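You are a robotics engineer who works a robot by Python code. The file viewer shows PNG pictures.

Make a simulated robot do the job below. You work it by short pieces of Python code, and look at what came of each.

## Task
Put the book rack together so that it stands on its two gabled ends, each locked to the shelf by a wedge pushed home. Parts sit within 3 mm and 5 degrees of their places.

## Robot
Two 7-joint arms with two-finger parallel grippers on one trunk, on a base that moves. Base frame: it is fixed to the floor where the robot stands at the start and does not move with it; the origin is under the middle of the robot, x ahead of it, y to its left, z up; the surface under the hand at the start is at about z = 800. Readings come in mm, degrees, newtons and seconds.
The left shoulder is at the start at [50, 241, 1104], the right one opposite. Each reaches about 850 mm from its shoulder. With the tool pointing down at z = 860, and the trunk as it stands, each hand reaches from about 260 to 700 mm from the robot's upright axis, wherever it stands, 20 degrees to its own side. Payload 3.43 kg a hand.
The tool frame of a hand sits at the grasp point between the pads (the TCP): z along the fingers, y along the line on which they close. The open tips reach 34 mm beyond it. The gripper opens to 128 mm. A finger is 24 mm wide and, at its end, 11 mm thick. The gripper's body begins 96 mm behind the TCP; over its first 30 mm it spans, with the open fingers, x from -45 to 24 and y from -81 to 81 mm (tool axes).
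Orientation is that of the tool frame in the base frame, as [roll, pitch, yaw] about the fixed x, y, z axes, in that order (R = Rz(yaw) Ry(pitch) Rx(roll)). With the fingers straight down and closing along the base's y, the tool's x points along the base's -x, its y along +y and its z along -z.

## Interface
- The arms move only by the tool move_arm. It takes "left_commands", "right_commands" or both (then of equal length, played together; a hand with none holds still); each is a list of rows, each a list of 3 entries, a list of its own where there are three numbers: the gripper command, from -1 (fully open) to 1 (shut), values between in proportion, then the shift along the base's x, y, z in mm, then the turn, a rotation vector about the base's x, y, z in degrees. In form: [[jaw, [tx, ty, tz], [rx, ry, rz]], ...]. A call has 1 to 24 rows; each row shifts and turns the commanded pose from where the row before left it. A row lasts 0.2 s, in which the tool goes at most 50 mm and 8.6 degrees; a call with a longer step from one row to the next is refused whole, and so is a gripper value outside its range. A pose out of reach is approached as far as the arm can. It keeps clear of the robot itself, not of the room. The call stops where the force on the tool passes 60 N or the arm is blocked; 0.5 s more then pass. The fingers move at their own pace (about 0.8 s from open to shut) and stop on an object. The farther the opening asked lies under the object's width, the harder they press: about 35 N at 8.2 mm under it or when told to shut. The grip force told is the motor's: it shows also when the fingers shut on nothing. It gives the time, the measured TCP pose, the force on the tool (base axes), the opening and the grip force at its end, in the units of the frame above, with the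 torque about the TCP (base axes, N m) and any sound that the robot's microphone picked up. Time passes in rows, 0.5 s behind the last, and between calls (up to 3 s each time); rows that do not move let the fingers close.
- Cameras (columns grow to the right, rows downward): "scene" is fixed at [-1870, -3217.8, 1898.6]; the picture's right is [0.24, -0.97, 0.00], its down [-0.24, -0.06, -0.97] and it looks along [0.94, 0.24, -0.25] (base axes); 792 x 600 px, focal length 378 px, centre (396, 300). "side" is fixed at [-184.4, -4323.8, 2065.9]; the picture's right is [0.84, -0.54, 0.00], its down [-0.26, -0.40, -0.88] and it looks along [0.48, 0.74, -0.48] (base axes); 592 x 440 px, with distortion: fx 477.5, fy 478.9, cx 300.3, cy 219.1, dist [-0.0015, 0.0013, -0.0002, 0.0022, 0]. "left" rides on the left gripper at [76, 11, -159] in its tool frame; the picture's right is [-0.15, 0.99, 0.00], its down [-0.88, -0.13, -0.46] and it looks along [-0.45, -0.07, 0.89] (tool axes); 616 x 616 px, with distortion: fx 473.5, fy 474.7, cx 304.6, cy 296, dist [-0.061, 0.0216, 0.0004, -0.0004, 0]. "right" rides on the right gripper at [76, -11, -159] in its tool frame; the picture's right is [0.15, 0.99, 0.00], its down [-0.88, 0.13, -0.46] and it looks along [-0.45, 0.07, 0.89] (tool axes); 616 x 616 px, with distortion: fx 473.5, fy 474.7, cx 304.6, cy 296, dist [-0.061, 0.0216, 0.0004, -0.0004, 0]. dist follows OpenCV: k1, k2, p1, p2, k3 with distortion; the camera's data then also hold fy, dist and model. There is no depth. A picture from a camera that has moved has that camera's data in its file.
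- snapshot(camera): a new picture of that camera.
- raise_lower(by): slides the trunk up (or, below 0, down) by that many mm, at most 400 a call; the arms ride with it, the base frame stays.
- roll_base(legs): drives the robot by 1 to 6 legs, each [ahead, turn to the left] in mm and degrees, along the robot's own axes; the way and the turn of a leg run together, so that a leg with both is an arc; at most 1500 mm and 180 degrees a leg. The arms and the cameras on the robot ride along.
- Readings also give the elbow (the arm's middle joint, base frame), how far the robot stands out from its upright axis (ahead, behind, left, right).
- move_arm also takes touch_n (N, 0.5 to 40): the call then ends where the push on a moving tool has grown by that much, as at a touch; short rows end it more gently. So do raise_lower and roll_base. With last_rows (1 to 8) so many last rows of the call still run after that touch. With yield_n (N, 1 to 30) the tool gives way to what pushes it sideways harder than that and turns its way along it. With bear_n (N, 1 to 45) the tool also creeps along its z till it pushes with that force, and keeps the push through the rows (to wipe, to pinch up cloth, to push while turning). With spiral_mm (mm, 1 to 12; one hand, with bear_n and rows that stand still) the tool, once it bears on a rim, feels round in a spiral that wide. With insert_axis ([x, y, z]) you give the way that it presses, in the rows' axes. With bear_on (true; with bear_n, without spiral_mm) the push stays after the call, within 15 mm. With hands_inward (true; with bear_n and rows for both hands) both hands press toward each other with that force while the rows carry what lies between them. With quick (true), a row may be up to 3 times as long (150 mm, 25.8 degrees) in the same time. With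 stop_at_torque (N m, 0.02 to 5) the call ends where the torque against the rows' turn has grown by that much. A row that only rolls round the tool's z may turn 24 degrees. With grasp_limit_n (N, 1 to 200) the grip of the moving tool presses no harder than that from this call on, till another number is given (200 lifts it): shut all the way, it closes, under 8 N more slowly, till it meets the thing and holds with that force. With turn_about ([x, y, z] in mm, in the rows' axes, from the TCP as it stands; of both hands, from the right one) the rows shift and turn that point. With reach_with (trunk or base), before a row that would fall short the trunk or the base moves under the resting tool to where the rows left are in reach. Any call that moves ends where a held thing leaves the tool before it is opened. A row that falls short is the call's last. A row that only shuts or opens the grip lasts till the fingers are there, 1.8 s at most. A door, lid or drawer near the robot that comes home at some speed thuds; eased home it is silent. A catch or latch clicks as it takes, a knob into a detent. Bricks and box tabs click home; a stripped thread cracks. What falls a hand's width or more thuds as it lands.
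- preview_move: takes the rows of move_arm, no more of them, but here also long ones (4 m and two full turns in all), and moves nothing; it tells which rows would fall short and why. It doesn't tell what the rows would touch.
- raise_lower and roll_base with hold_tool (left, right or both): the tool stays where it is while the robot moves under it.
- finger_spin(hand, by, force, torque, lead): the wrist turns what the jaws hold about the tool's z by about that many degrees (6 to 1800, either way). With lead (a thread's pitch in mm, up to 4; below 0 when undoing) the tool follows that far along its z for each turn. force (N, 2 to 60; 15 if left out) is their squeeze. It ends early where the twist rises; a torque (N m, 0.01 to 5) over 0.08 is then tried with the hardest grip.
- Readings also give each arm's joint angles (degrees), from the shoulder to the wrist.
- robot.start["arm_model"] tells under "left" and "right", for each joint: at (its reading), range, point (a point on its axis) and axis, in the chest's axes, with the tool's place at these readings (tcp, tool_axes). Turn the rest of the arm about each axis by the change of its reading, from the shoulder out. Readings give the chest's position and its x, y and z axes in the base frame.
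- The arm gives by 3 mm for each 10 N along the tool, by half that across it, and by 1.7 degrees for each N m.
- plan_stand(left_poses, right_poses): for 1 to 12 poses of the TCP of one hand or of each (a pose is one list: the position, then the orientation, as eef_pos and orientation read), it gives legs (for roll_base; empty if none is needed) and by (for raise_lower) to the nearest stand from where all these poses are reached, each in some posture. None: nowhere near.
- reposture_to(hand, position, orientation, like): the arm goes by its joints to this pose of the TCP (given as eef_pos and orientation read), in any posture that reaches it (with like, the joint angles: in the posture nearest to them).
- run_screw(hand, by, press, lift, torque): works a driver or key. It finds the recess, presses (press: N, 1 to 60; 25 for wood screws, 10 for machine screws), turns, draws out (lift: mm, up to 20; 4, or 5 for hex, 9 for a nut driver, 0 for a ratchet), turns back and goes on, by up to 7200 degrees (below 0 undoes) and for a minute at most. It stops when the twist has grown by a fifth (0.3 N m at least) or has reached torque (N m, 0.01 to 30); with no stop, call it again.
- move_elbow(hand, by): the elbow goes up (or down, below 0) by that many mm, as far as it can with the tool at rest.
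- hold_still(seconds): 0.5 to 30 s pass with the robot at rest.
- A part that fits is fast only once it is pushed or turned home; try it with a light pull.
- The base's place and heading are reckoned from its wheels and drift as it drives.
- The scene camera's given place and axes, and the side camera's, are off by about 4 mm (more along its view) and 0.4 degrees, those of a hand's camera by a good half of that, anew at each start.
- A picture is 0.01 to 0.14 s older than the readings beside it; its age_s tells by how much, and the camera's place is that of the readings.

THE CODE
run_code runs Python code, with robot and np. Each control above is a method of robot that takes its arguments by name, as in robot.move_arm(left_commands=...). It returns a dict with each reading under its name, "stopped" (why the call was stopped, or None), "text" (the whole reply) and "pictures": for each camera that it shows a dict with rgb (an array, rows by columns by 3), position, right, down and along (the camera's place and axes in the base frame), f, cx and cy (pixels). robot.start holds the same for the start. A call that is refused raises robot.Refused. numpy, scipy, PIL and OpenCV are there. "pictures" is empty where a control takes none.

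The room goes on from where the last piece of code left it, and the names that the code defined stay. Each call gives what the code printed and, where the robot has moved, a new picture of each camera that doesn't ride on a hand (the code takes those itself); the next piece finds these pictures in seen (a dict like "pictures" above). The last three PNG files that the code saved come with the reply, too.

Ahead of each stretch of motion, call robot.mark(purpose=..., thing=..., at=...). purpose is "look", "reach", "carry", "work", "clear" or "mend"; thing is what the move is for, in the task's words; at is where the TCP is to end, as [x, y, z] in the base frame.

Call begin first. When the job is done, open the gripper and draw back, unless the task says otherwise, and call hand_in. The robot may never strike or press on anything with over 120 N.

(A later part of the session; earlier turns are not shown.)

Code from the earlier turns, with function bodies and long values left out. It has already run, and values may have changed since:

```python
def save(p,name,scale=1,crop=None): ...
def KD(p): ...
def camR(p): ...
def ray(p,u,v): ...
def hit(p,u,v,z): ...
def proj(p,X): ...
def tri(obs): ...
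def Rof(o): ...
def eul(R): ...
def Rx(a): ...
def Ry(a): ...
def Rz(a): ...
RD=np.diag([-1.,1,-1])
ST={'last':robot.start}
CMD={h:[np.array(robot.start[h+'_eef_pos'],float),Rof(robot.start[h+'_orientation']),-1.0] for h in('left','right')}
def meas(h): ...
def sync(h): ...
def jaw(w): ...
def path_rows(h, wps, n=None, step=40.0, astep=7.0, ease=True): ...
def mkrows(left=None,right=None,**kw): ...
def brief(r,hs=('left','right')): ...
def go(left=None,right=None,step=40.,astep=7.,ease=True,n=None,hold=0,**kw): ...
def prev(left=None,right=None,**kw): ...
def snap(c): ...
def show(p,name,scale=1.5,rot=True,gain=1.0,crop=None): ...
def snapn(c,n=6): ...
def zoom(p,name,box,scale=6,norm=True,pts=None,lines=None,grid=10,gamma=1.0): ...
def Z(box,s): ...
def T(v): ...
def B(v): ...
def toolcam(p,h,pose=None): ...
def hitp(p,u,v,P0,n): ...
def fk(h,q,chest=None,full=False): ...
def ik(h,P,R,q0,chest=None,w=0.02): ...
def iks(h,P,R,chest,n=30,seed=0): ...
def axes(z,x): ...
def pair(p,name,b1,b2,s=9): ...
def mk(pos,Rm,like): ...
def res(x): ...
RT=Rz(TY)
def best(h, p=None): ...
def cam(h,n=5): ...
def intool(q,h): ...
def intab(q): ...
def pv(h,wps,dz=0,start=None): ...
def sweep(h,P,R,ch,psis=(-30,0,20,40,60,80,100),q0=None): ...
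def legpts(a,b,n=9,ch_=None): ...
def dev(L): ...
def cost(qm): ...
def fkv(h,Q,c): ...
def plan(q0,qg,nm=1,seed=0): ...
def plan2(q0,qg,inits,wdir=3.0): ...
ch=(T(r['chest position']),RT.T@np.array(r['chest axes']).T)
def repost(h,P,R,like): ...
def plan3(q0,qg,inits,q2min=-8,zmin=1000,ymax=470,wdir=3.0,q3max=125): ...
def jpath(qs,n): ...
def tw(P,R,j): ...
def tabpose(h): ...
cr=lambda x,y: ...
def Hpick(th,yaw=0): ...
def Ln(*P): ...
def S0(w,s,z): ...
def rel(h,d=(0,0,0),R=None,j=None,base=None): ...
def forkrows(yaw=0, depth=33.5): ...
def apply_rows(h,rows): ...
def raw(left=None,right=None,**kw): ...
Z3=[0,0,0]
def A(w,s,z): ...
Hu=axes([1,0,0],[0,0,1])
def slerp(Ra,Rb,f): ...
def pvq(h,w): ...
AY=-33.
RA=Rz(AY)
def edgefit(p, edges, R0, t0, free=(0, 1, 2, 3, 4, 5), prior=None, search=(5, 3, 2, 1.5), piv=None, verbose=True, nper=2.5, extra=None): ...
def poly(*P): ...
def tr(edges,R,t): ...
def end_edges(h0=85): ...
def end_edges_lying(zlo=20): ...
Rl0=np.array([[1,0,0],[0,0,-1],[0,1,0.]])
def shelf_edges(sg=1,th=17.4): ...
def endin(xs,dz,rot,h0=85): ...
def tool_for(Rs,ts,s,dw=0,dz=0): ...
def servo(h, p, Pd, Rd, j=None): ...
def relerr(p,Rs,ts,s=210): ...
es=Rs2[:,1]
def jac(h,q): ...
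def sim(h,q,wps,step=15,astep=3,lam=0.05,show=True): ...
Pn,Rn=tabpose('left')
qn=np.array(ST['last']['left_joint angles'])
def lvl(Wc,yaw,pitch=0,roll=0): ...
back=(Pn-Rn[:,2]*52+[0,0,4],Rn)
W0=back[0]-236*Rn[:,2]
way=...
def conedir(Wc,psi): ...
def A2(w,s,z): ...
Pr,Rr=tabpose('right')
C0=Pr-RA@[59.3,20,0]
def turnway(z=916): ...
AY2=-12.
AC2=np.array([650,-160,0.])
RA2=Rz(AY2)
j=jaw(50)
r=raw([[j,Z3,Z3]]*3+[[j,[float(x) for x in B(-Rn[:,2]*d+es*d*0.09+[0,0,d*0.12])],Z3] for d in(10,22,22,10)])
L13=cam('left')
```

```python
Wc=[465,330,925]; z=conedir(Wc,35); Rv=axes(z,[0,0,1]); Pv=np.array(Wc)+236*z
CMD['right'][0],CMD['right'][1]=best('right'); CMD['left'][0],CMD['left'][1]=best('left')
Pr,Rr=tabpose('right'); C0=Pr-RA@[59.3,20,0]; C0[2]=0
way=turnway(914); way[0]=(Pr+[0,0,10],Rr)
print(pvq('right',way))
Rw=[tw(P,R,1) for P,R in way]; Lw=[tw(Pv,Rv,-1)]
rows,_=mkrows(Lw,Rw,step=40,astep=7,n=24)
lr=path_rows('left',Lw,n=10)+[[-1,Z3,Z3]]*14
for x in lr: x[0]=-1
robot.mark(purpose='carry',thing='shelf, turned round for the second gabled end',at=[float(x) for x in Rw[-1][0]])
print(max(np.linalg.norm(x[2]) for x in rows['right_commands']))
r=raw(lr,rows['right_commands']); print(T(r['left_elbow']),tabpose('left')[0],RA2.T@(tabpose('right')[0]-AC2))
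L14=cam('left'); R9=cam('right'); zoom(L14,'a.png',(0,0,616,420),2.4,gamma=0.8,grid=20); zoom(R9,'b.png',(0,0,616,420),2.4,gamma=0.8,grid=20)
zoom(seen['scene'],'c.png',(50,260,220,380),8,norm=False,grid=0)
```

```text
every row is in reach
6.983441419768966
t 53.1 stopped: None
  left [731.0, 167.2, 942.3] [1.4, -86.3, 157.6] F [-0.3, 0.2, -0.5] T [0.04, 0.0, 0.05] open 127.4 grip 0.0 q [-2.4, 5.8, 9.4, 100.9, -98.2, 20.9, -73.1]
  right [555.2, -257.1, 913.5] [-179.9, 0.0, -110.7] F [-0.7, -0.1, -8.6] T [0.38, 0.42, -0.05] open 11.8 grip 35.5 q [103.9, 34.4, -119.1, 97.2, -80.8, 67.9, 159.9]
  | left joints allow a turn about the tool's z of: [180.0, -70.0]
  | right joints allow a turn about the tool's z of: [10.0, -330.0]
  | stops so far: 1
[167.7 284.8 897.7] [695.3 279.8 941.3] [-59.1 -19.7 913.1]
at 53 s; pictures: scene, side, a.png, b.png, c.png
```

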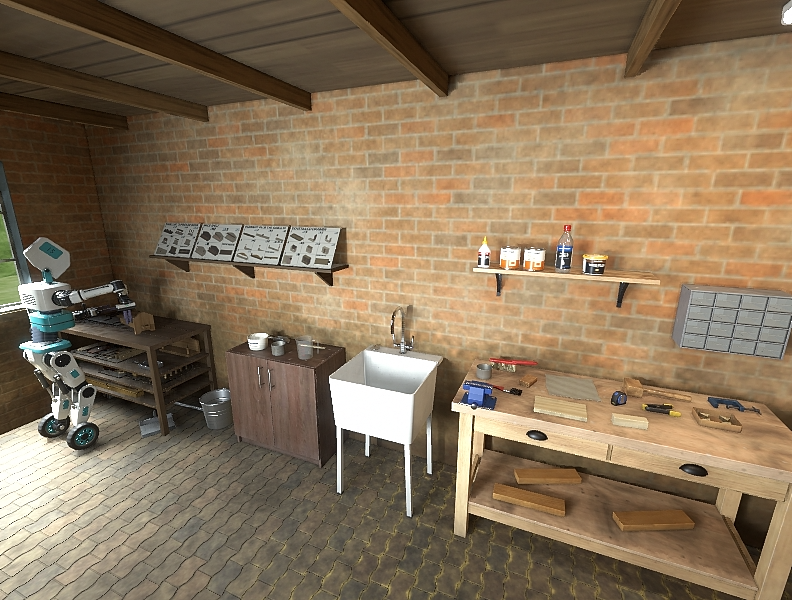

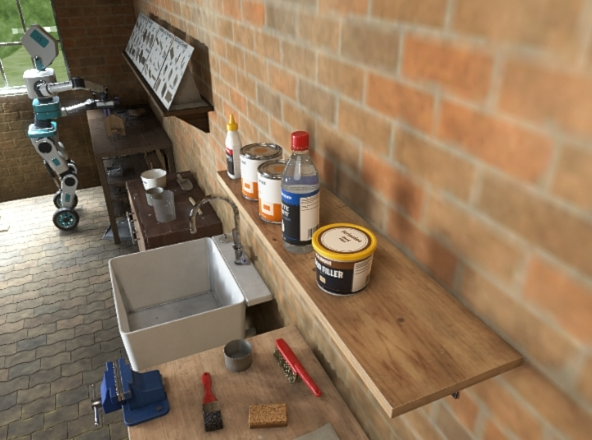

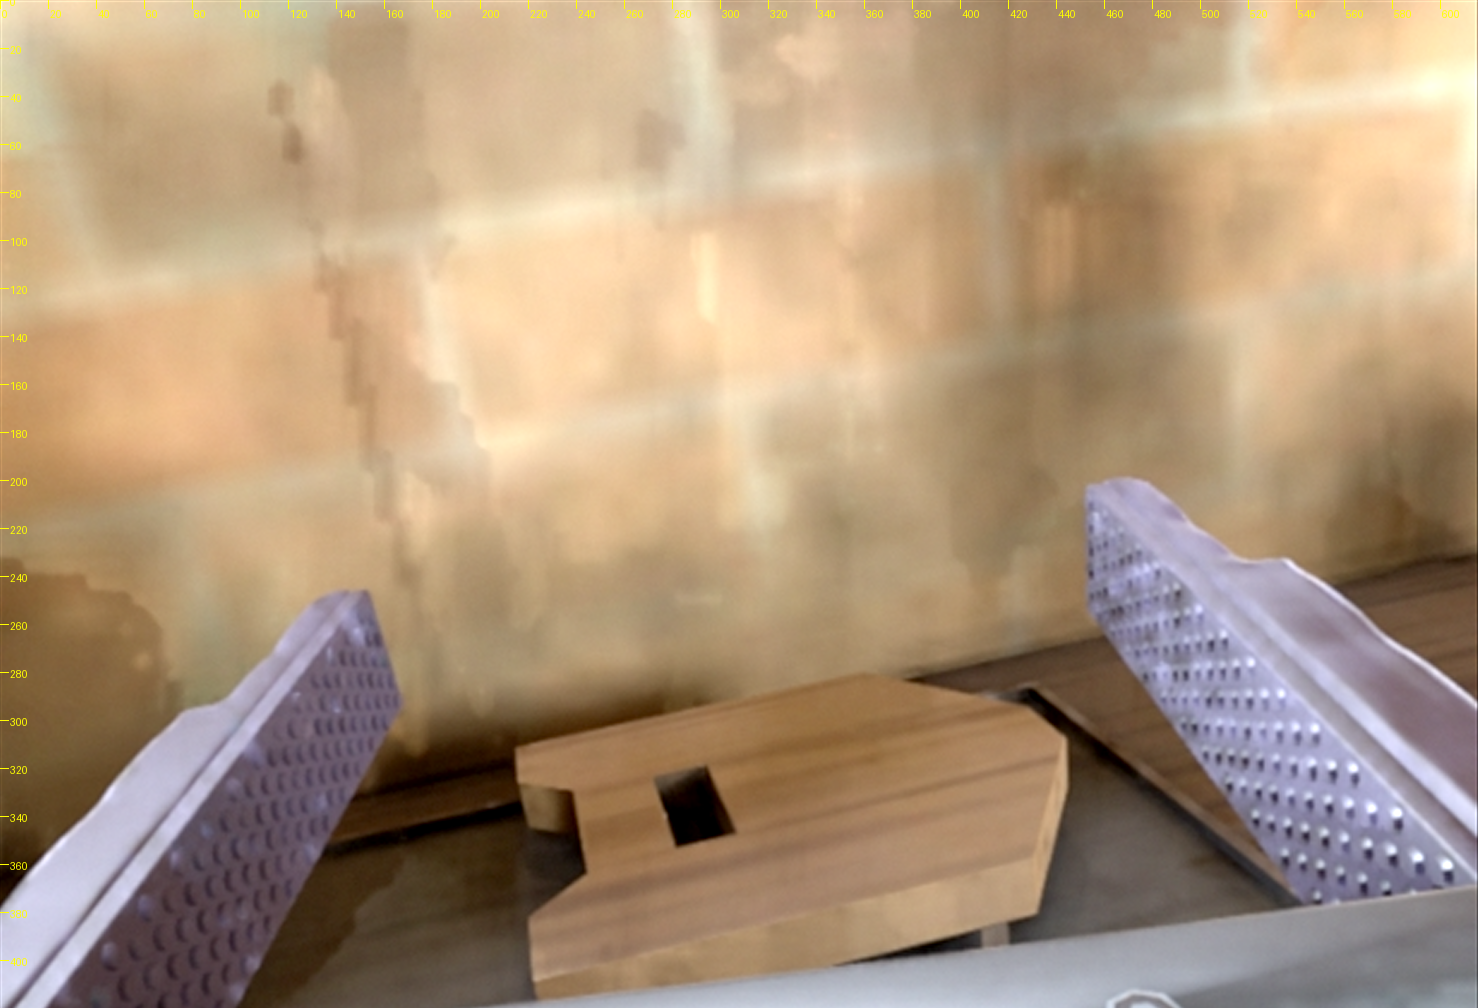

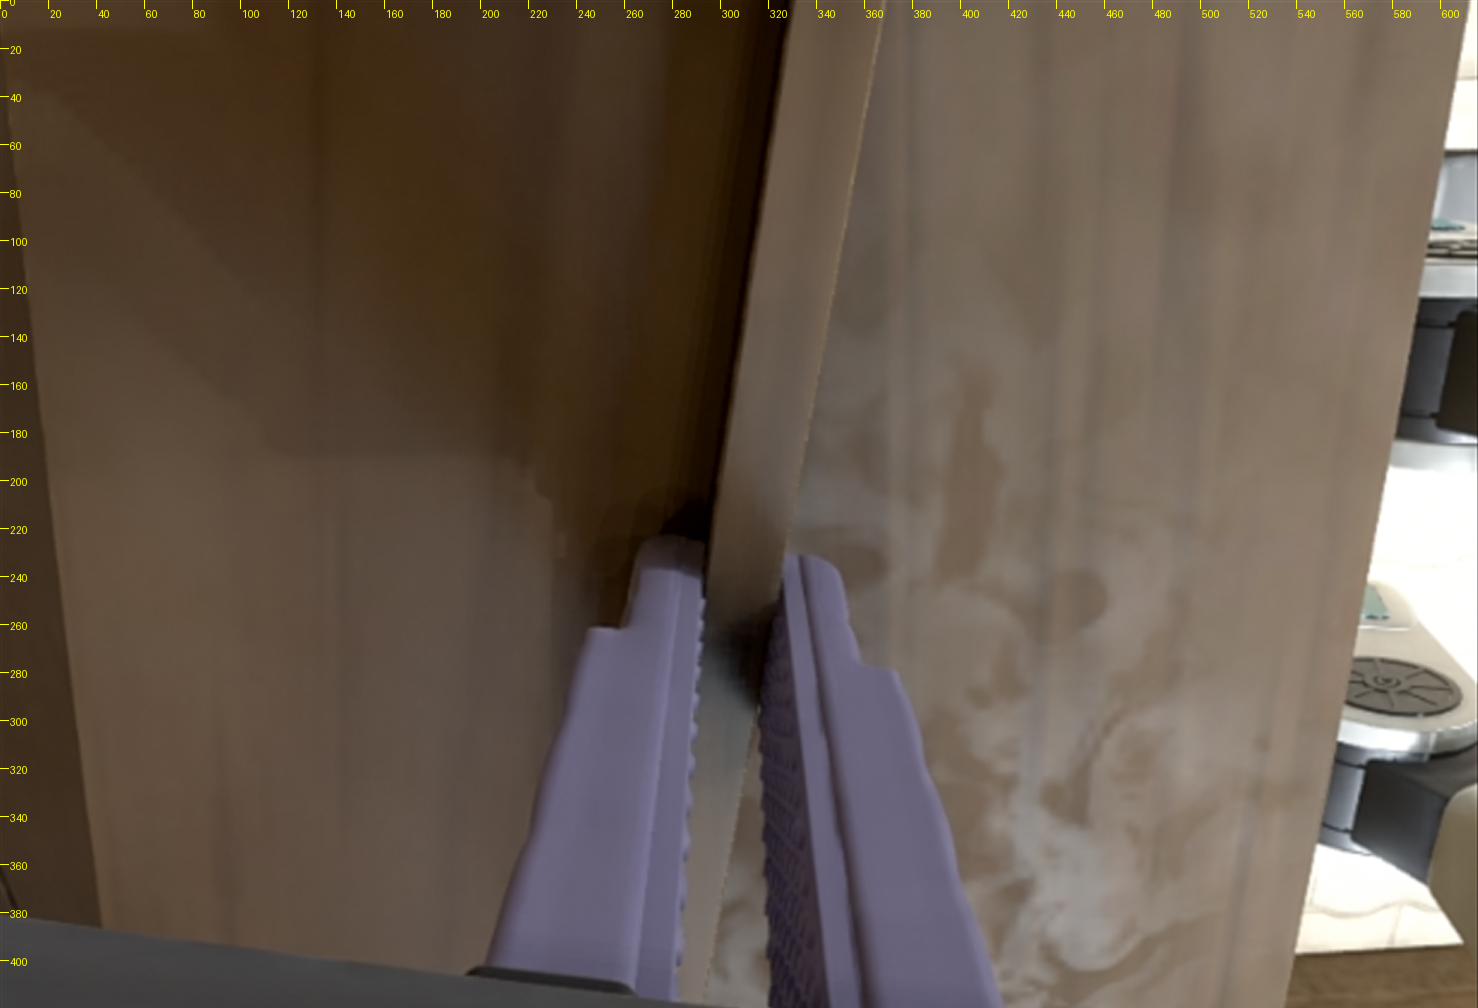

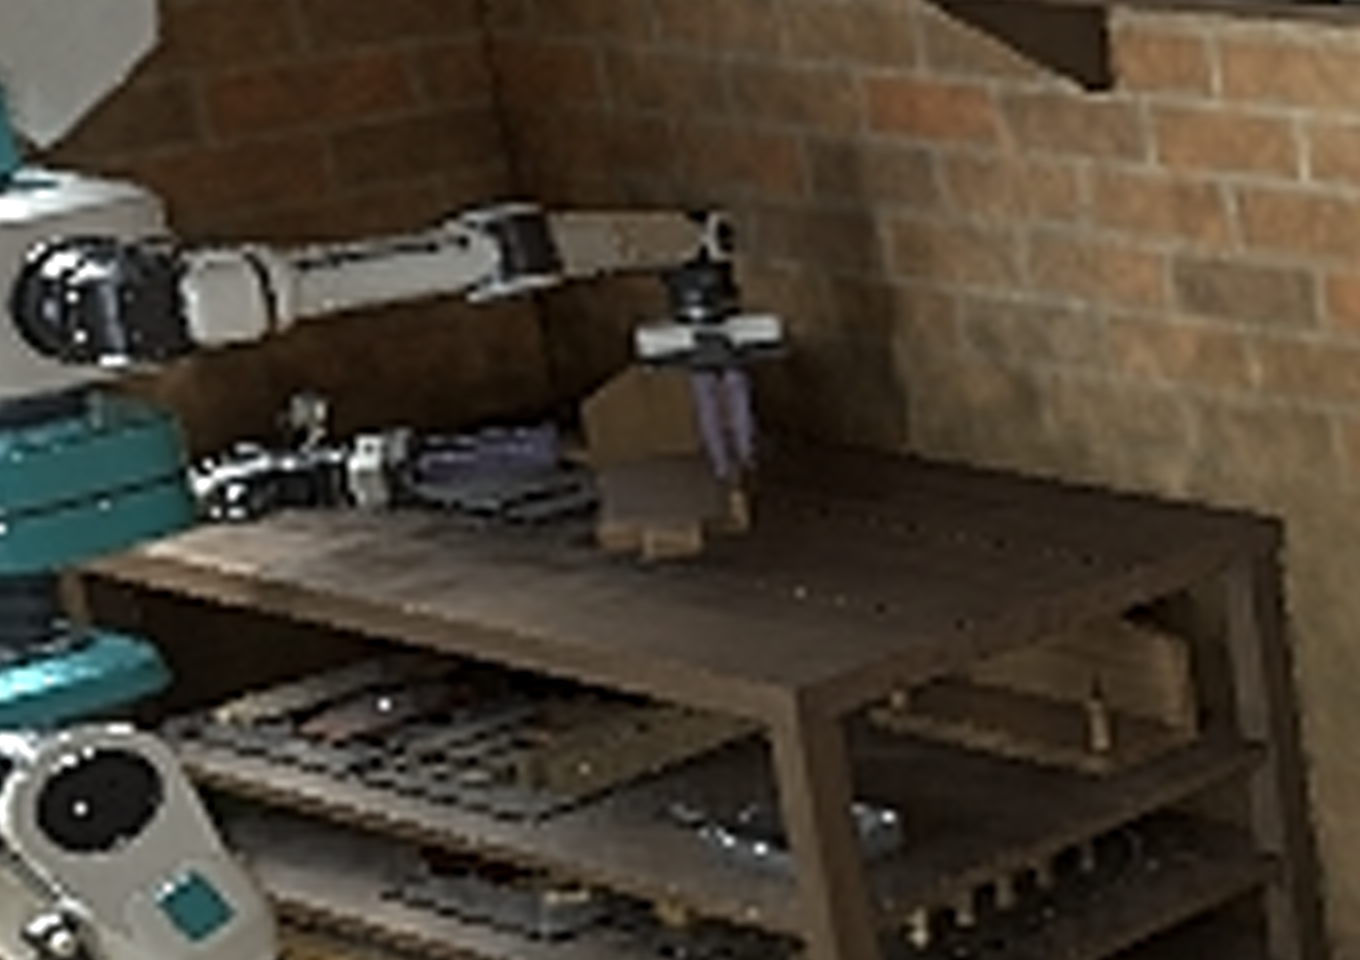

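```python
P,R=fk('left',ST['last']['left_joint angles'],ch)
for ps,a,b,E_ in sweep('left',P,R,ch,psis=(20,30,35,40,60,80,100)): print('  ',ps,a.round(),b[4:].round(),E_.round())
robot.mark(purpose='reach',thing='second gabled end',at=[float(x) for x in B([750,227,887])])
r=robot.move_elbow(hand='left',by=200); ST['last']=r; brief(r); print(T(r['left_elbow']))
```

```text
20 [ -3.  15.   2. 101.  86. -12. 110.] [-94.  12. -70.] [165. 329. 902.]
   30 [ -3.  22.  -5. 101.  90.  -4. 113.] [-90.   4. -67.] [167. 366. 915.]
   35 [  -3.   26.   -8.  101. -169.   -0.   14.] [  11.    0. -166.] [169. 384. 922.]
   40 [ -2.  30. -12. 101. -90.  -4. -62.] [ 90.   4. 118.] [173. 401. 931.]
   60 [  5.  44. -29. 101. -82. -20. -56.] [ 98.  20. 124.] [198. 459. 975.]
   80 [ 20.  55. -54. 101. -76. -35. -50.] [104.  35. 130.] [ 238.  496. 1029.]
   100 [ 47.  60. -90. 101. -68. -50. -43.] [112.  50. 137.] [ 288.  509. 1087.]
t 54.1 stopped: None
  left [731.0, 167.8, 940.1] [2.0, -86.3, 157.1] F [-0.2, 0.1, 0.5] T [-0.03, 0.0, 0.0] open 127.4 grip 0.0 q [-2.9, 24.4, -6.6, 100.9, -89.3, 1.6, -66.6]
  right [555.7, -256.6, 913.1] [-179.7, -0.5, -111.0] F [0.0, 0.6, -9.6] T [0.42, 0.39, -0.03] open 11.8 grip 34.8 q [103.9, 34.0, -119.1, 97.0, -80.9, 68.1, 160.4]
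  | left hand out of reach, approached as far as the arm can: row 1
  | stops so far: 1
[170.3 377.8 920.8]
at 54 s; pictures: scene, side
```

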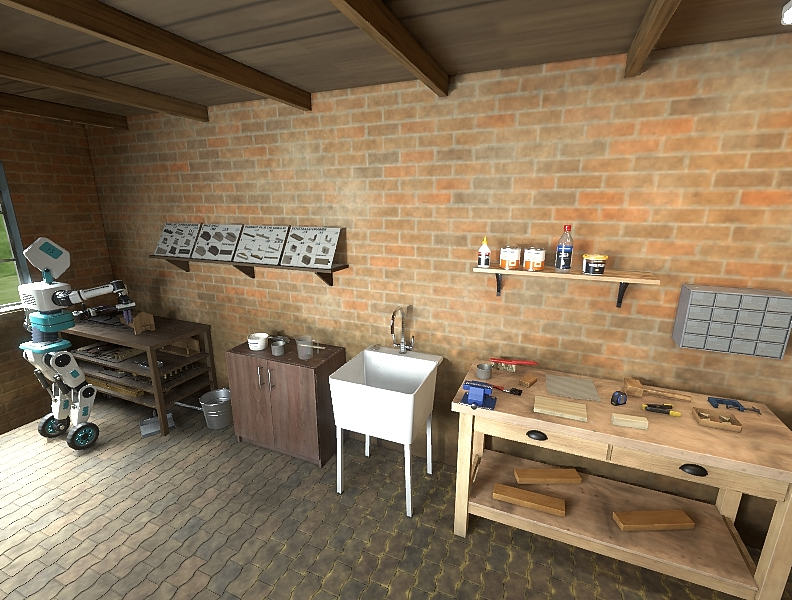

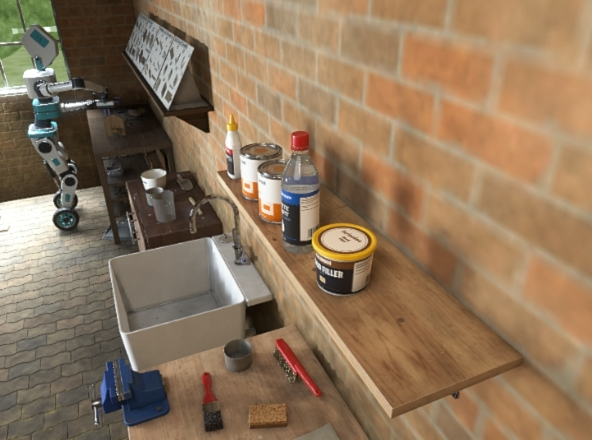

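```python
CMD['left'][0],CMD['left'][1]=best('left')
qn=np.array(ST['last']['left_joint angles'])
Lq=intab(L14)
E=poly([-75,9,135.4],[-75,9,0],[-45,9,0],[-27,9,18],[27,9,18],[45,9,0],[75,9,0],[75,9,135.4],[14,9,175.6],[-14,9,175.6],[-75,9,135.4])+poly([-25.3,9,45.4],[25.3,9,45.4],[25.3,9,64],[-25.3,9,64],[-25.3,9,45.4])+poly([-75,-9,135.4],[-75,-9,95])
R2e,t2e=edgefit(Lq,E,Rl0,np.array([853.5,329,831]),piv=[0,0,85],prior=[3,1,3,0.3,1,0.3]); print(t2e,R2e@[-75,-9,102]+t2e)
qa=qn+[0.5,1,-3,0,0,-9,0]; qb=qn+[3,6,-16,0,5,-24,0]
cross=[fk('left',q,ch) for q in(qa,qb)]; print(cross[0][0],cross[1][0],cross[1][1][:,2])
rest=[([700,227,925],Hpick(6)),([750,227,888],Hpick(9)),([781,227,887],Hpick(9)),([783,227,878],Hpick(17.5)),([775,227,920],Hpick(12)),([680,130,950],slerp(Hpick(0),RA2@Hu,0.8)),(A2(-68,262,925),RA2@Hu),(A2(-68,159,915),RA2@Hu)]
print(pvq('left',cross+rest)); _=sim('left',qn,cross+rest,step=5,astep=1.5,lam=0.5)
```

```text
fit [-1.14 -0.16 -0.72 -0.1   0.17  0.04] +- [0.35 0.19 0.07 0.09 0.1  0.1 ] edge res [-0.47 -0.02 -0.1  -0.15 -0.24  0.12  0.2  -0.09  0.14 -0.18  0.06 -0.36
 -0.23 -0.06  0.25]
[852.1 329.7 830.7] [777.4 227.5 821.8]
[697.7 293.  946.4] [690.4 266.1 933.8] [ 1.  -0.1  0.1]
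every row is in reach
    [ -3.  21.  -6. 101. -91.  -3. -68.] elbow [167. 362. 913.]
    [ -4.  17.  -9. 101. -94.  -8. -68.] elbow [161. 339. 905.]
    [  -2.  -12.    5.  107. -168.   21. -114.] elbow [172. 186. 899.]
    [   7.  -11.    7.   92. -168.   19. -114.] elbow [219. 192. 903.]
    [  13.  -11.    8.   85. -168.   17. -114.] elbow [249. 196. 909.]
    [  16.  -15.   12.   87. -175.   29. -113.] elbow [263. 175. 919.]
    [  14.  -15.   10.   93. -173.   28. -114.] elbow [253. 175. 915.]
    [  -5.  -33.   10.  109. -136.   29.  -91.] elbow [160.  86. 939.]
    [ -14.  -32.    6.  110. -119.   28.  -90.] elbow [116.  87. 943.]
    [ -21.  -32.  -12.  103. -105.   10. -109.] elbow [ 88.  84. 951.]
at 54 s; pictures: scene, side
```

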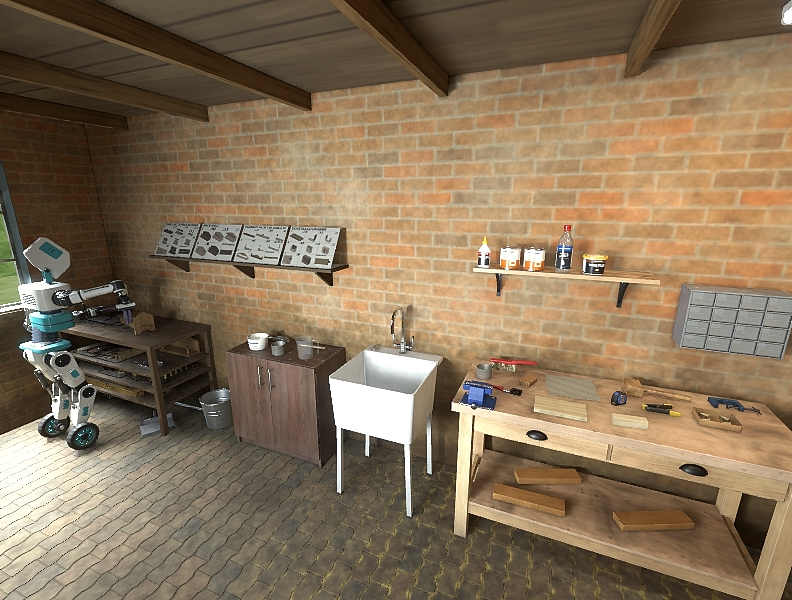

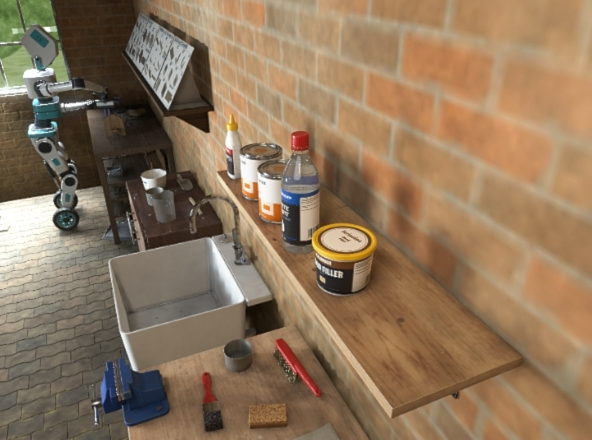

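```python
P0,R0=fk('left',qn,ch)
def via(P,R): return (CMD['left'][0]+B(P-P0),RT@R@R0.T@RT.T@CMD['left'][1],-1)
r=go([via(*c) for c in cross],step=12,astep=3,ease=False); print(T(r['left_elbow']))
if r['left_joint angles'][5]<-3:
    r=robot.move_elbow(hand='left',by=1100-r['left_elbow'][2]); ST['last']=r; brief(r); print(T(r['left_elbow']))
    CMD['left'][0],CMD['left'][1]=best('left')
    print(pvq('left',rest)); _=sim('left',r['left_joint angles'],rest,step=5,astep=1.5,lam=0.5)
```

```text
t 55.6 stopped: None
  left [723.7, 153.9, 936.4] [17.0, -82.6, 150.0] F [0.3, 0.1, 0.6] T [0.02, 0.01, 0.02] open 127.4 grip 0.1 q [-4.7, 1.0, 4.9, 100.8, -82.0, 8.6, -93.4]
  | left joints allow a turn about the tool's z of: [80.0, -360.0]
  | stops so far: 1
[159.6 255.7 893.6]
at 56 s; pictures: scene, side
```

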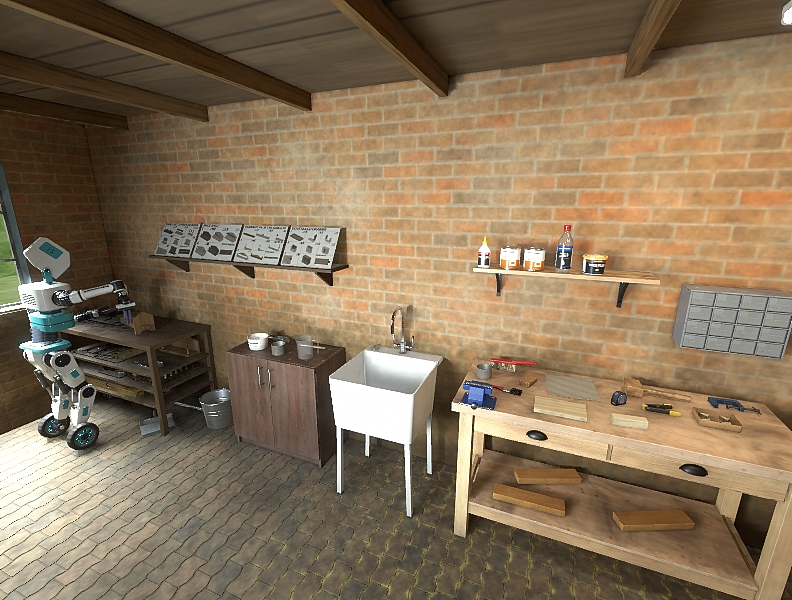

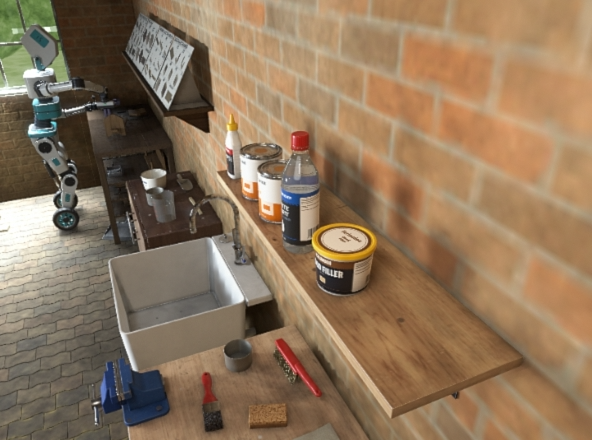

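```python
CMD['left'][0],CMD['left'][1]=best('left')
qn=np.array(ST['last']['left_joint angles'])
hull=np.array([[x,y,z] for x in(-45,24) for y in(-81,81) for z in(-96,-150)]+[[100,11,-160],[0,0,-236],[12,75,34],[12,-75,34],[-12,75,34],[-12,-75,34]])
for Pg,Rg,psi in[([700,227,935],Hpick(5),100),([700,227,950],Hpick(3),95),([700,240,950],Rx(45)@Hu,90),([690,266,940],Hu,80)]:
    qg=sweep('left',np.array(Pg,float),Rg,ch,psis=(psi,))[0][1]; L=legpts(qn,qg,11); Hh=np.array([P+hull@R.T for P,R,_ in L])
    print(Pg,qg.round(),'dev',dev(L).max().round(),'tcp',np.array([x[0] for x in L]).min(0),np.array([x[0] for x in L]).max(0),'hull',Hh.min((0,1)),Hh.max((0,1)))
print(pvq('left',[lvl([456,282,905],40,3),lvl([456,282,1000],45,-40)]))
print(pvq('left',rest))
```

```text
[700, 227, 935] [  66.   48. -109.  108.  -35.  -71. -152.] dev 235.0 tcp [689.7  33.8 933.6] [ 725.9  266.  1083.7] hull [456.1 -41.1 857.3] [ 774.8  358.1 1133.2]
[700, 227, 950] [  61.   49. -102.  109.  -37.  -69. -155.] dev 206.0 tcp [689.7  58.5 933.6] [ 725.4  266.  1081. ] hull [456.1 -14.9 867.3] [ 773.4  358.1 1135.3]
[700, 240, 950] [  52.   51.  -92.  107.  -45.  -66. -111.] dev 177.0 tcp [689.7  96.1 933.6] [ 726.1  266.  1058.6] hull [456.1  14.  860.9] [ 776.6  358.1 1106.2]
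[690, 266, 940] [ 32.  53. -70. 108. -52. -56. -70.] dev 128.0 tcp [689.7 168.1 933.6] [ 720.6  266.  1019.9] hull [454.   86.9 867.3] [ 771.4  358.1 1083.4]
every row is in reach
every row is in reach
at 56 s; pictures: scene, side
```

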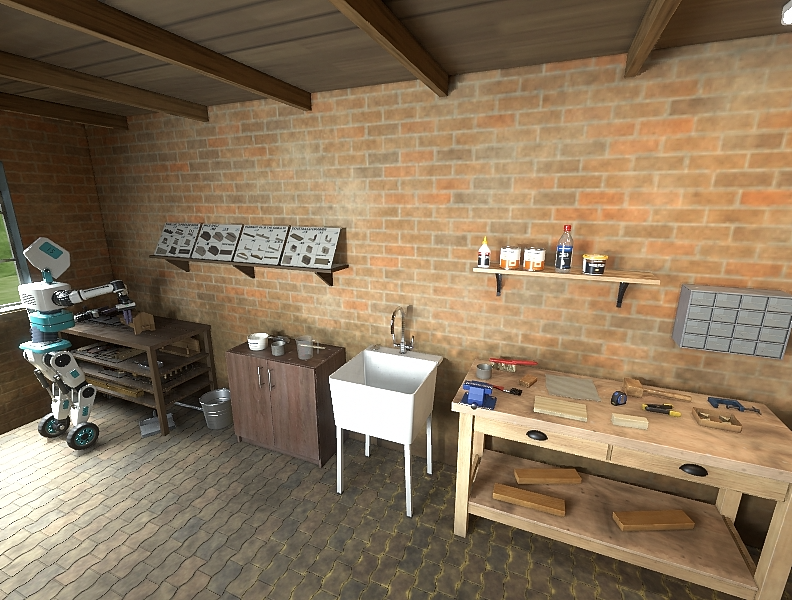

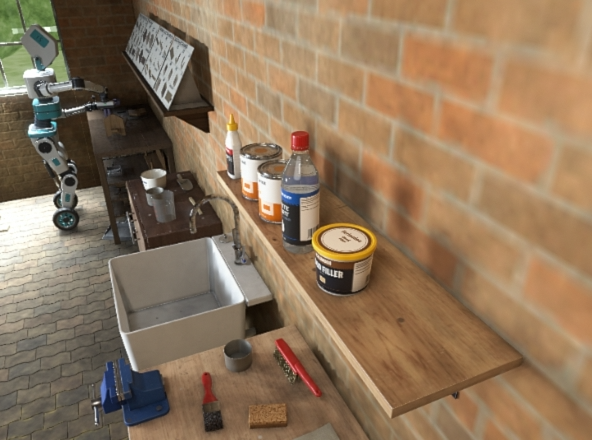

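```python
Pc,Rc=fk('left',qn,ch)
print(qn)
_=sim('left',[-2.4,5.8,9.4,100.9,-98.2,20.9,-73.1],[(Pc,Rc)],step=3,astep=1,lam=0.5)
for lam in(0.01,5,50): _=sim('left',[-2.9,24.4,-6.6,100.9,-89.3,1.6,-66.6],cross,step=6,astep=1.5,lam=lam)
print(ST['last']['text'])
```

```text
[ -4.7   1.    4.9 100.8 -82.    8.6 -93.4]
    [ -4.  -3.   8. 101. -90.  13. -88.] elbow [159. 237. 892.]
    [ -3.  22.  -7. 101. -92.  -4. -66.] elbow [168. 365. 914.]
    [ -4.  18. -10. 101. -95.  -9. -67.] elbow [162. 342. 906.]
    [ -3.  21.  -6. 101. -91.  -3. -68.] elbow [167. 362. 913.]
    [ -4.  17.  -8. 101. -93.  -7. -70.] elbow [161. 336. 904.]
    [ -3.  23.  -5. 101. -90.  -2. -67.] elbow [168. 367. 915.]
    [ -4.  18.  -8. 101. -92.  -6. -69.] elbow [161. 343. 906.]
t: 55.6
left_eef_pos: [723.7, 153.9, 936.4]
left_orientation: [17.0, -82.6, 150.0]
left_force: [0.3, 0.1, 0.6]
left_wrist_torque: [0.02, 0.01, 0.02]
left_opening: 127.4
left_finger_force: 0.1
left_joint angles: [-4.7, 1.0, 4.9, 100.8, -82.0, 8.6, -93.4]
left_elbow: [197.6, 227.6, 893.6]
right_eef_pos: [555.7, -256.7, 913.0]
right_orientation: [-179.7, -0.5, -111.0]
right_force: [-0.1, -0.6, -8.8]
right_wrist_torque: [0.41, 0.39, -0.01]
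right_opening: 11.8
right_finger_force: 35.1
right_joint angles: [103.9, 34.0, -119.2, 97.0, -80.9, 68.1, 160.4]
right_elbow: [356.2, -450.6, 1257.8]
left joints allow a turn about the tool's z of: [80.0, -360.0]
trunk travel left (down, up): [-376.0, 25.0]
robot x, y, heading: [112.1, -10.3, -8.9]
stands out: [619.0, 280.0, 345.0, 473.0]
chest position: [112.1, -8.7, 1204.7]
chest axes: [[0.9877, -0.1562, -0.0008], [0.1562, 0.9877, 0.0004], [0.0008, -0.0005, 1.0]]
stops so far: 1
at 56 s; pictures: none, as the robot has not moved
```

```python
Pg=np.array([690,262,945.]);Rg=Hu
qg=sweep('left',Pg,Rg,ch,psis=(58,))[0][1]; L=legpts(qn,qg,11); Hh=np.array([P+hull@R.T for P,R,_ in L])
print(qg,dev(L).max(),Hh.min((0,1)),Hh.max((0,1)))
try:
    r=repost('left',Pg,Rg,qg); brief(r,('right',))
    CMD['left'][0],CMD['left'][1]=best('left')
    print(pvq('left',rest)); _=sim('left',r['left_joint angles'],rest,step=5,astep=1.5,lam=0.5)
except robot.Refused as e: print(e)
```

```text
[ 11.4  43.1 -40.8 108.4 -53.5 -42.1 -85.9] 54.80071243789493 [454.  154.5 867.3] [ 752.   358.1 1061.8]
code60:6: UserWarning: Gimbal lock detected. Setting third angle to zero since it is not possible to uniquely determine all angles.
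  r=repost('left',Pg,Rg,qg); brief(r,('right',))
t 57.6 stopped: None
  left [722.5, 152.2, 945.9] [4.2, -89.8, 166.7] F [1.5, 0.6, 0.2] T [0.0, 0.0, -0.01] open 127.4 grip 0.1 q [10.4, 42.4, -39.6, 107.9, -54.7, -41.0, -85.5]
  | stops so far: 1
  elbow [220.7 450.6 972.3] tcp [689.8 263.4 945.9] chest [112.0, -8.6, 1204.3]
t 57.6 stopped: None
  right [555.7, -256.8, 913.1] [-179.7, -0.5, -111.0] F [0.2, -0.3, -9.6] T [0.43, 0.37, -0.02] open 11.8 grip 34.5 q [103.9, 34.0, -119.1, 97.0, -80.9, 68.1, 160.4]
  | stops so far: 1
every row is in reach
    [  31.   46.  -66.  107.  -42.  -55. -173.] elbow [ 288.  461. 1013.]
    [  35.   40.  -66.   92.  -40.  -48. -171.] elbow [ 314.  434. 1003.]
    [  39.   36.  -66.   85.  -39.  -44. -171.] elbow [ 331.  419. 1004.]
    [  43.   38.  -69.   87.  -22.  -45. -181.] elbow [ 343.  425. 1020.]
    [  42.   40.  -67.   93.  -27.  -48. -180.] elbow [ 335.  436. 1024.]
    [  14.   29.  -45.  109.  -48.  -40. -121.] elbow [243. 390. 937.]
    [   3.   25.  -41.  110.  -62.  -34. -100.] elbow [190. 368. 916.]
    [   3.   10.  -49.  103.  -72.  -39. -102.] elbow [193. 289. 896.]
at 58 s; pictures: scene, side
```

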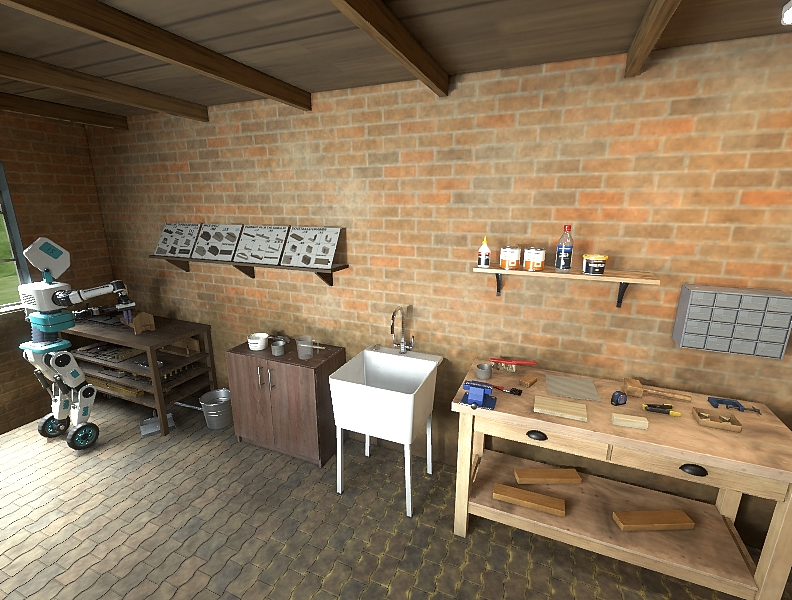

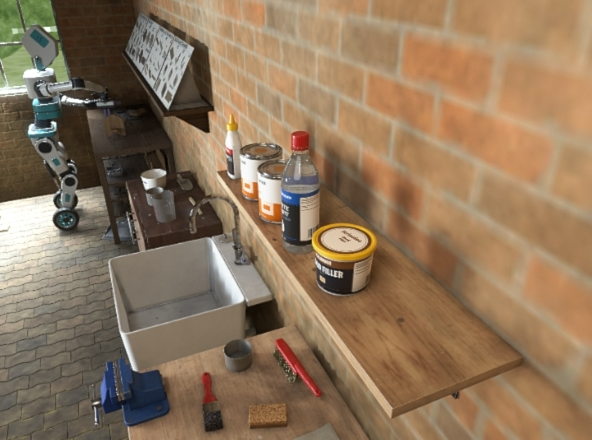

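```python
r=robot.move_elbow(hand='left',by=125); ST['last']=r; brief(r,('left',)); print(T(r['left_elbow']))
CMD['left'][0],CMD['left'][1]=best('left')
print(pvq('left',rest)); _=sim('left',r['left_joint angles'],rest,step=5,astep=1.5,lam=0.5)
if r['left_elbow'][2]>1060:
    Lw=[tw([712,232,935],slerp(Hu,Hpick(9),0.85),-1),tw([738,227,903],Hpick(9),-1),tw([748,227,890],Hpick(9),-1)]
    r=go(Lw,step=16,astep=7.5,hold=1); print(T(r['left_elbow']),tabpose('left')[0])
    L15=cam('left'); q=intab(L15)
    R_,t_=edgefit(q,end_edges_lying(45),R2e,t2e,piv=[-58,0,102],prior=[2,2,2,0.5,0.5,0.5],search=(7,4,2,1.5)); print(R_@[-75,-9,102]+t_)
    zoom(q,'a.png',(280,0,616,400),3.5,lines=tr(end_edges_lying(45),R_,t_),gamma=0.8,grid=20)
```

```text
t 59.5 stopped: None
  left [721.3, 149.5, 944.9] [14.7, -89.7, 156.5] F [-0.1, 0.4, 0.2] T [0.0, 0.01, -0.01] open 127.4 grip 0.1 q [59.2, 53.6, -103.8, 107.8, -45.5, -68.7, -58.6]
  | stops so far: 1
[ 331.7  487.9 1099.3]
every row is in reach
    [  75.   44. -123.  107.  -31.  -75. -144.] elbow [ 388.  452. 1133.]
    [  74.   38. -121.   92.  -28.  -65. -141.] elbow [ 405.  426. 1121.]
    [  74.   35. -120.   85.  -27.  -61. -139.] elbow [ 414.  412. 1119.]
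    [  78.   35. -121.   87.  -16.  -54. -145.] elbow [ 417.  415. 1136.]
    [  80.   38. -120.   93.  -19.  -60. -145.] elbow [ 411.  429. 1148.]
    [  59.   41. -102.  109.  -41.  -69.  -86.] elbow [ 373.  437. 1073.]
    [  51.   39. -102.  110.  -50.  -72.  -69.] elbow [ 356.  432. 1041.]
    [  47.   22. -101.  103.  -49.  -79.  -76.] elbow [ 377.  347. 1000.]
t 62.9 stopped: None
  left [775.8, 107.3, 890.3] [-99.2, 0.0, -98.8] F [0.2, 0.0, 0.1] T [0.02, 0.01, -0.01] open 127.4 grip 0.0 q [75.2, 37.4, -123.3, 93.2, -26.8, -66.2, -139.8]
  | left joints allow a turn about the tool's z of: [50.0, -360.0]
  | stops so far: 1
[ 405.4  425.6 1127. ] [749.  227.6 890.2]
 fit [ 0.81 -0.33  0.74  0.    0.11  0.02] +- [0.35 0.13 0.1  0.05 0.1  0.07] edge res [ 0.23  0.21 -0.   -0.09 -0.25  0.05  0.78 -0.39  0.25  0.02 -0.02 -0.24
 -0.2  -0.02  0.31 -0.06]
[778.2 226.7 821.5]
at 63 s; pictures: scene, side, a.png
```

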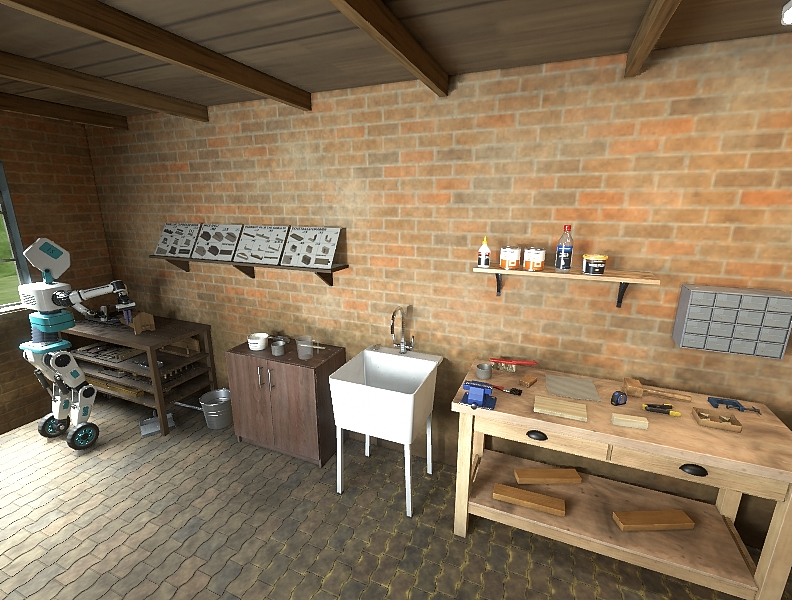

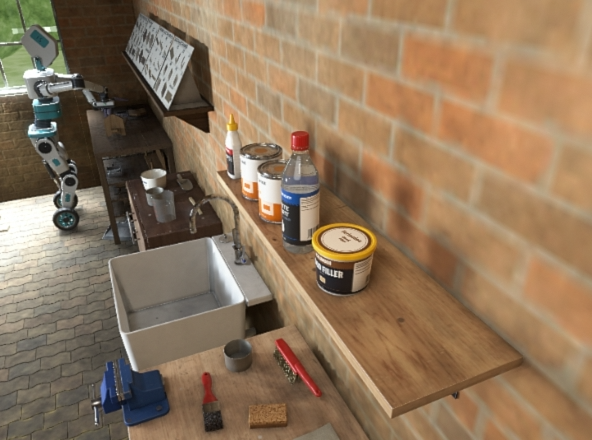

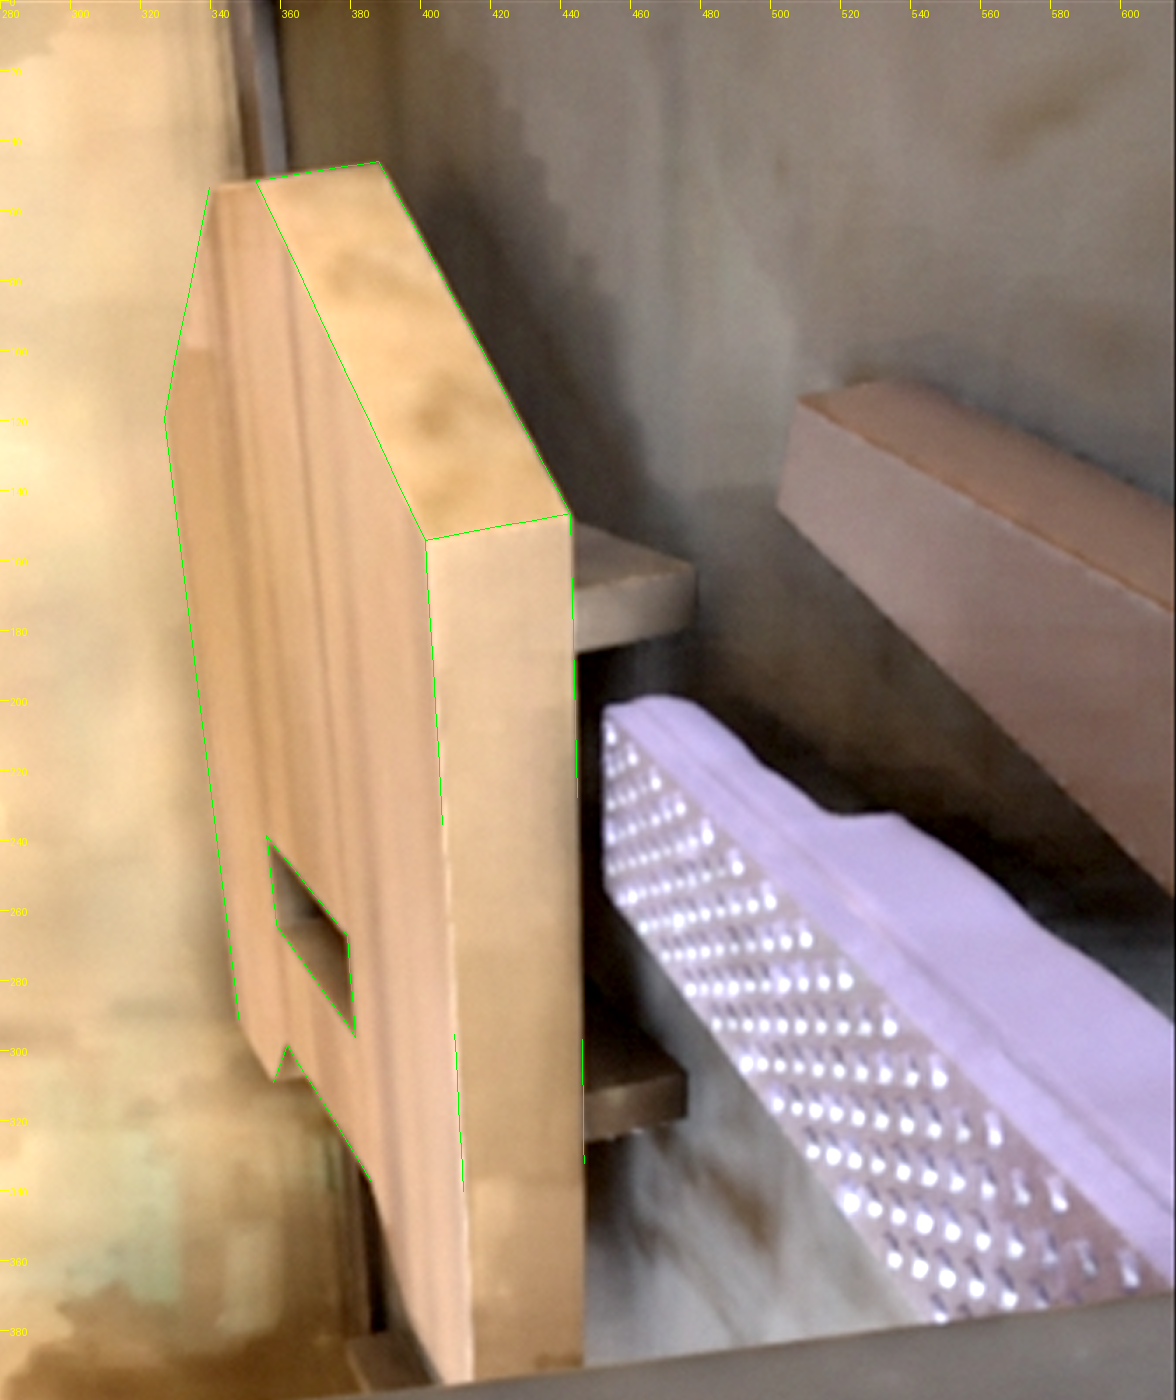

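```python
Lw=[rel('left',[3,-0.7,-4.1]),rel('left',[32.8,-0.7,-4.1])]
lr=[[-1,[float(x) for x in B([3,-0.7,-4.1])],Z3]]+[[-1,[float(x) for x in B([4.97,0,0])],Z3]]*6
r=raw(lr,touch_n=5); print(tabpose('left')[0])
L16=cam('left'); q=intab(L16)
R_,t_=edgefit(q,end_edges_lying(55),R_,t_,piv=[-58,0,102],prior=[2,2,2,0.5,0.5,0.5],search=(6,4,2,1.5))
Pq,Rq=T(L16['tcp']),RT.T@L16['R']; print(R_@[-75,-9,102]+t_,'near edge pt in tool',Rq.T@(R_@[-75,-9,102]+t_-Pq),'eave',Rq.T@(R_@[-75,-9,135.4]+t_-Pq),'foot',Rq.T@(R_@[-75,-9,0]+t_-Pq))
zoom(q,'a.png',(280,0,616,400),3.5,lines=tr(end_edges_lying(55),R_,t_),gamma=0.8,grid=20)
```

```text
t 64.7 stopped: None
  left [806.8, 101.4, 886.2] [-99.2, -0.1, -98.8] F [-0.2, -0.2, 1.2] T [-0.04, -0.03, 0.02] open 127.3 grip 0.1 q [74.9, 33.4, -123.1, 84.4, -26.0, -61.3, -137.1]
  | left joints allow a turn about the tool's z of: [50.0, -360.0]
  | stops so far: 1
[781.4 226.5 885.8]
 fit [-0.73  0.78 -0.19 -0.08 -0.1  -0.  ] +- [0.28 0.11 0.09 0.05 0.09 0.06] edge res [ 0.16  0.29 -0.03  0.01 -0.21 -0.03  0.84 -0.25  0.43 -0.16  0.03 -0.14
 -0.19  0.08  0.27 -0.02]
[777.5 226.9 822.3] near edge pt in tool [-0.6 63.4  6.7] eave [32.8 63.3  6.7] foot [-102.6   63.7    6.7]
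at 65 s; pictures: scene, side, a.png
```

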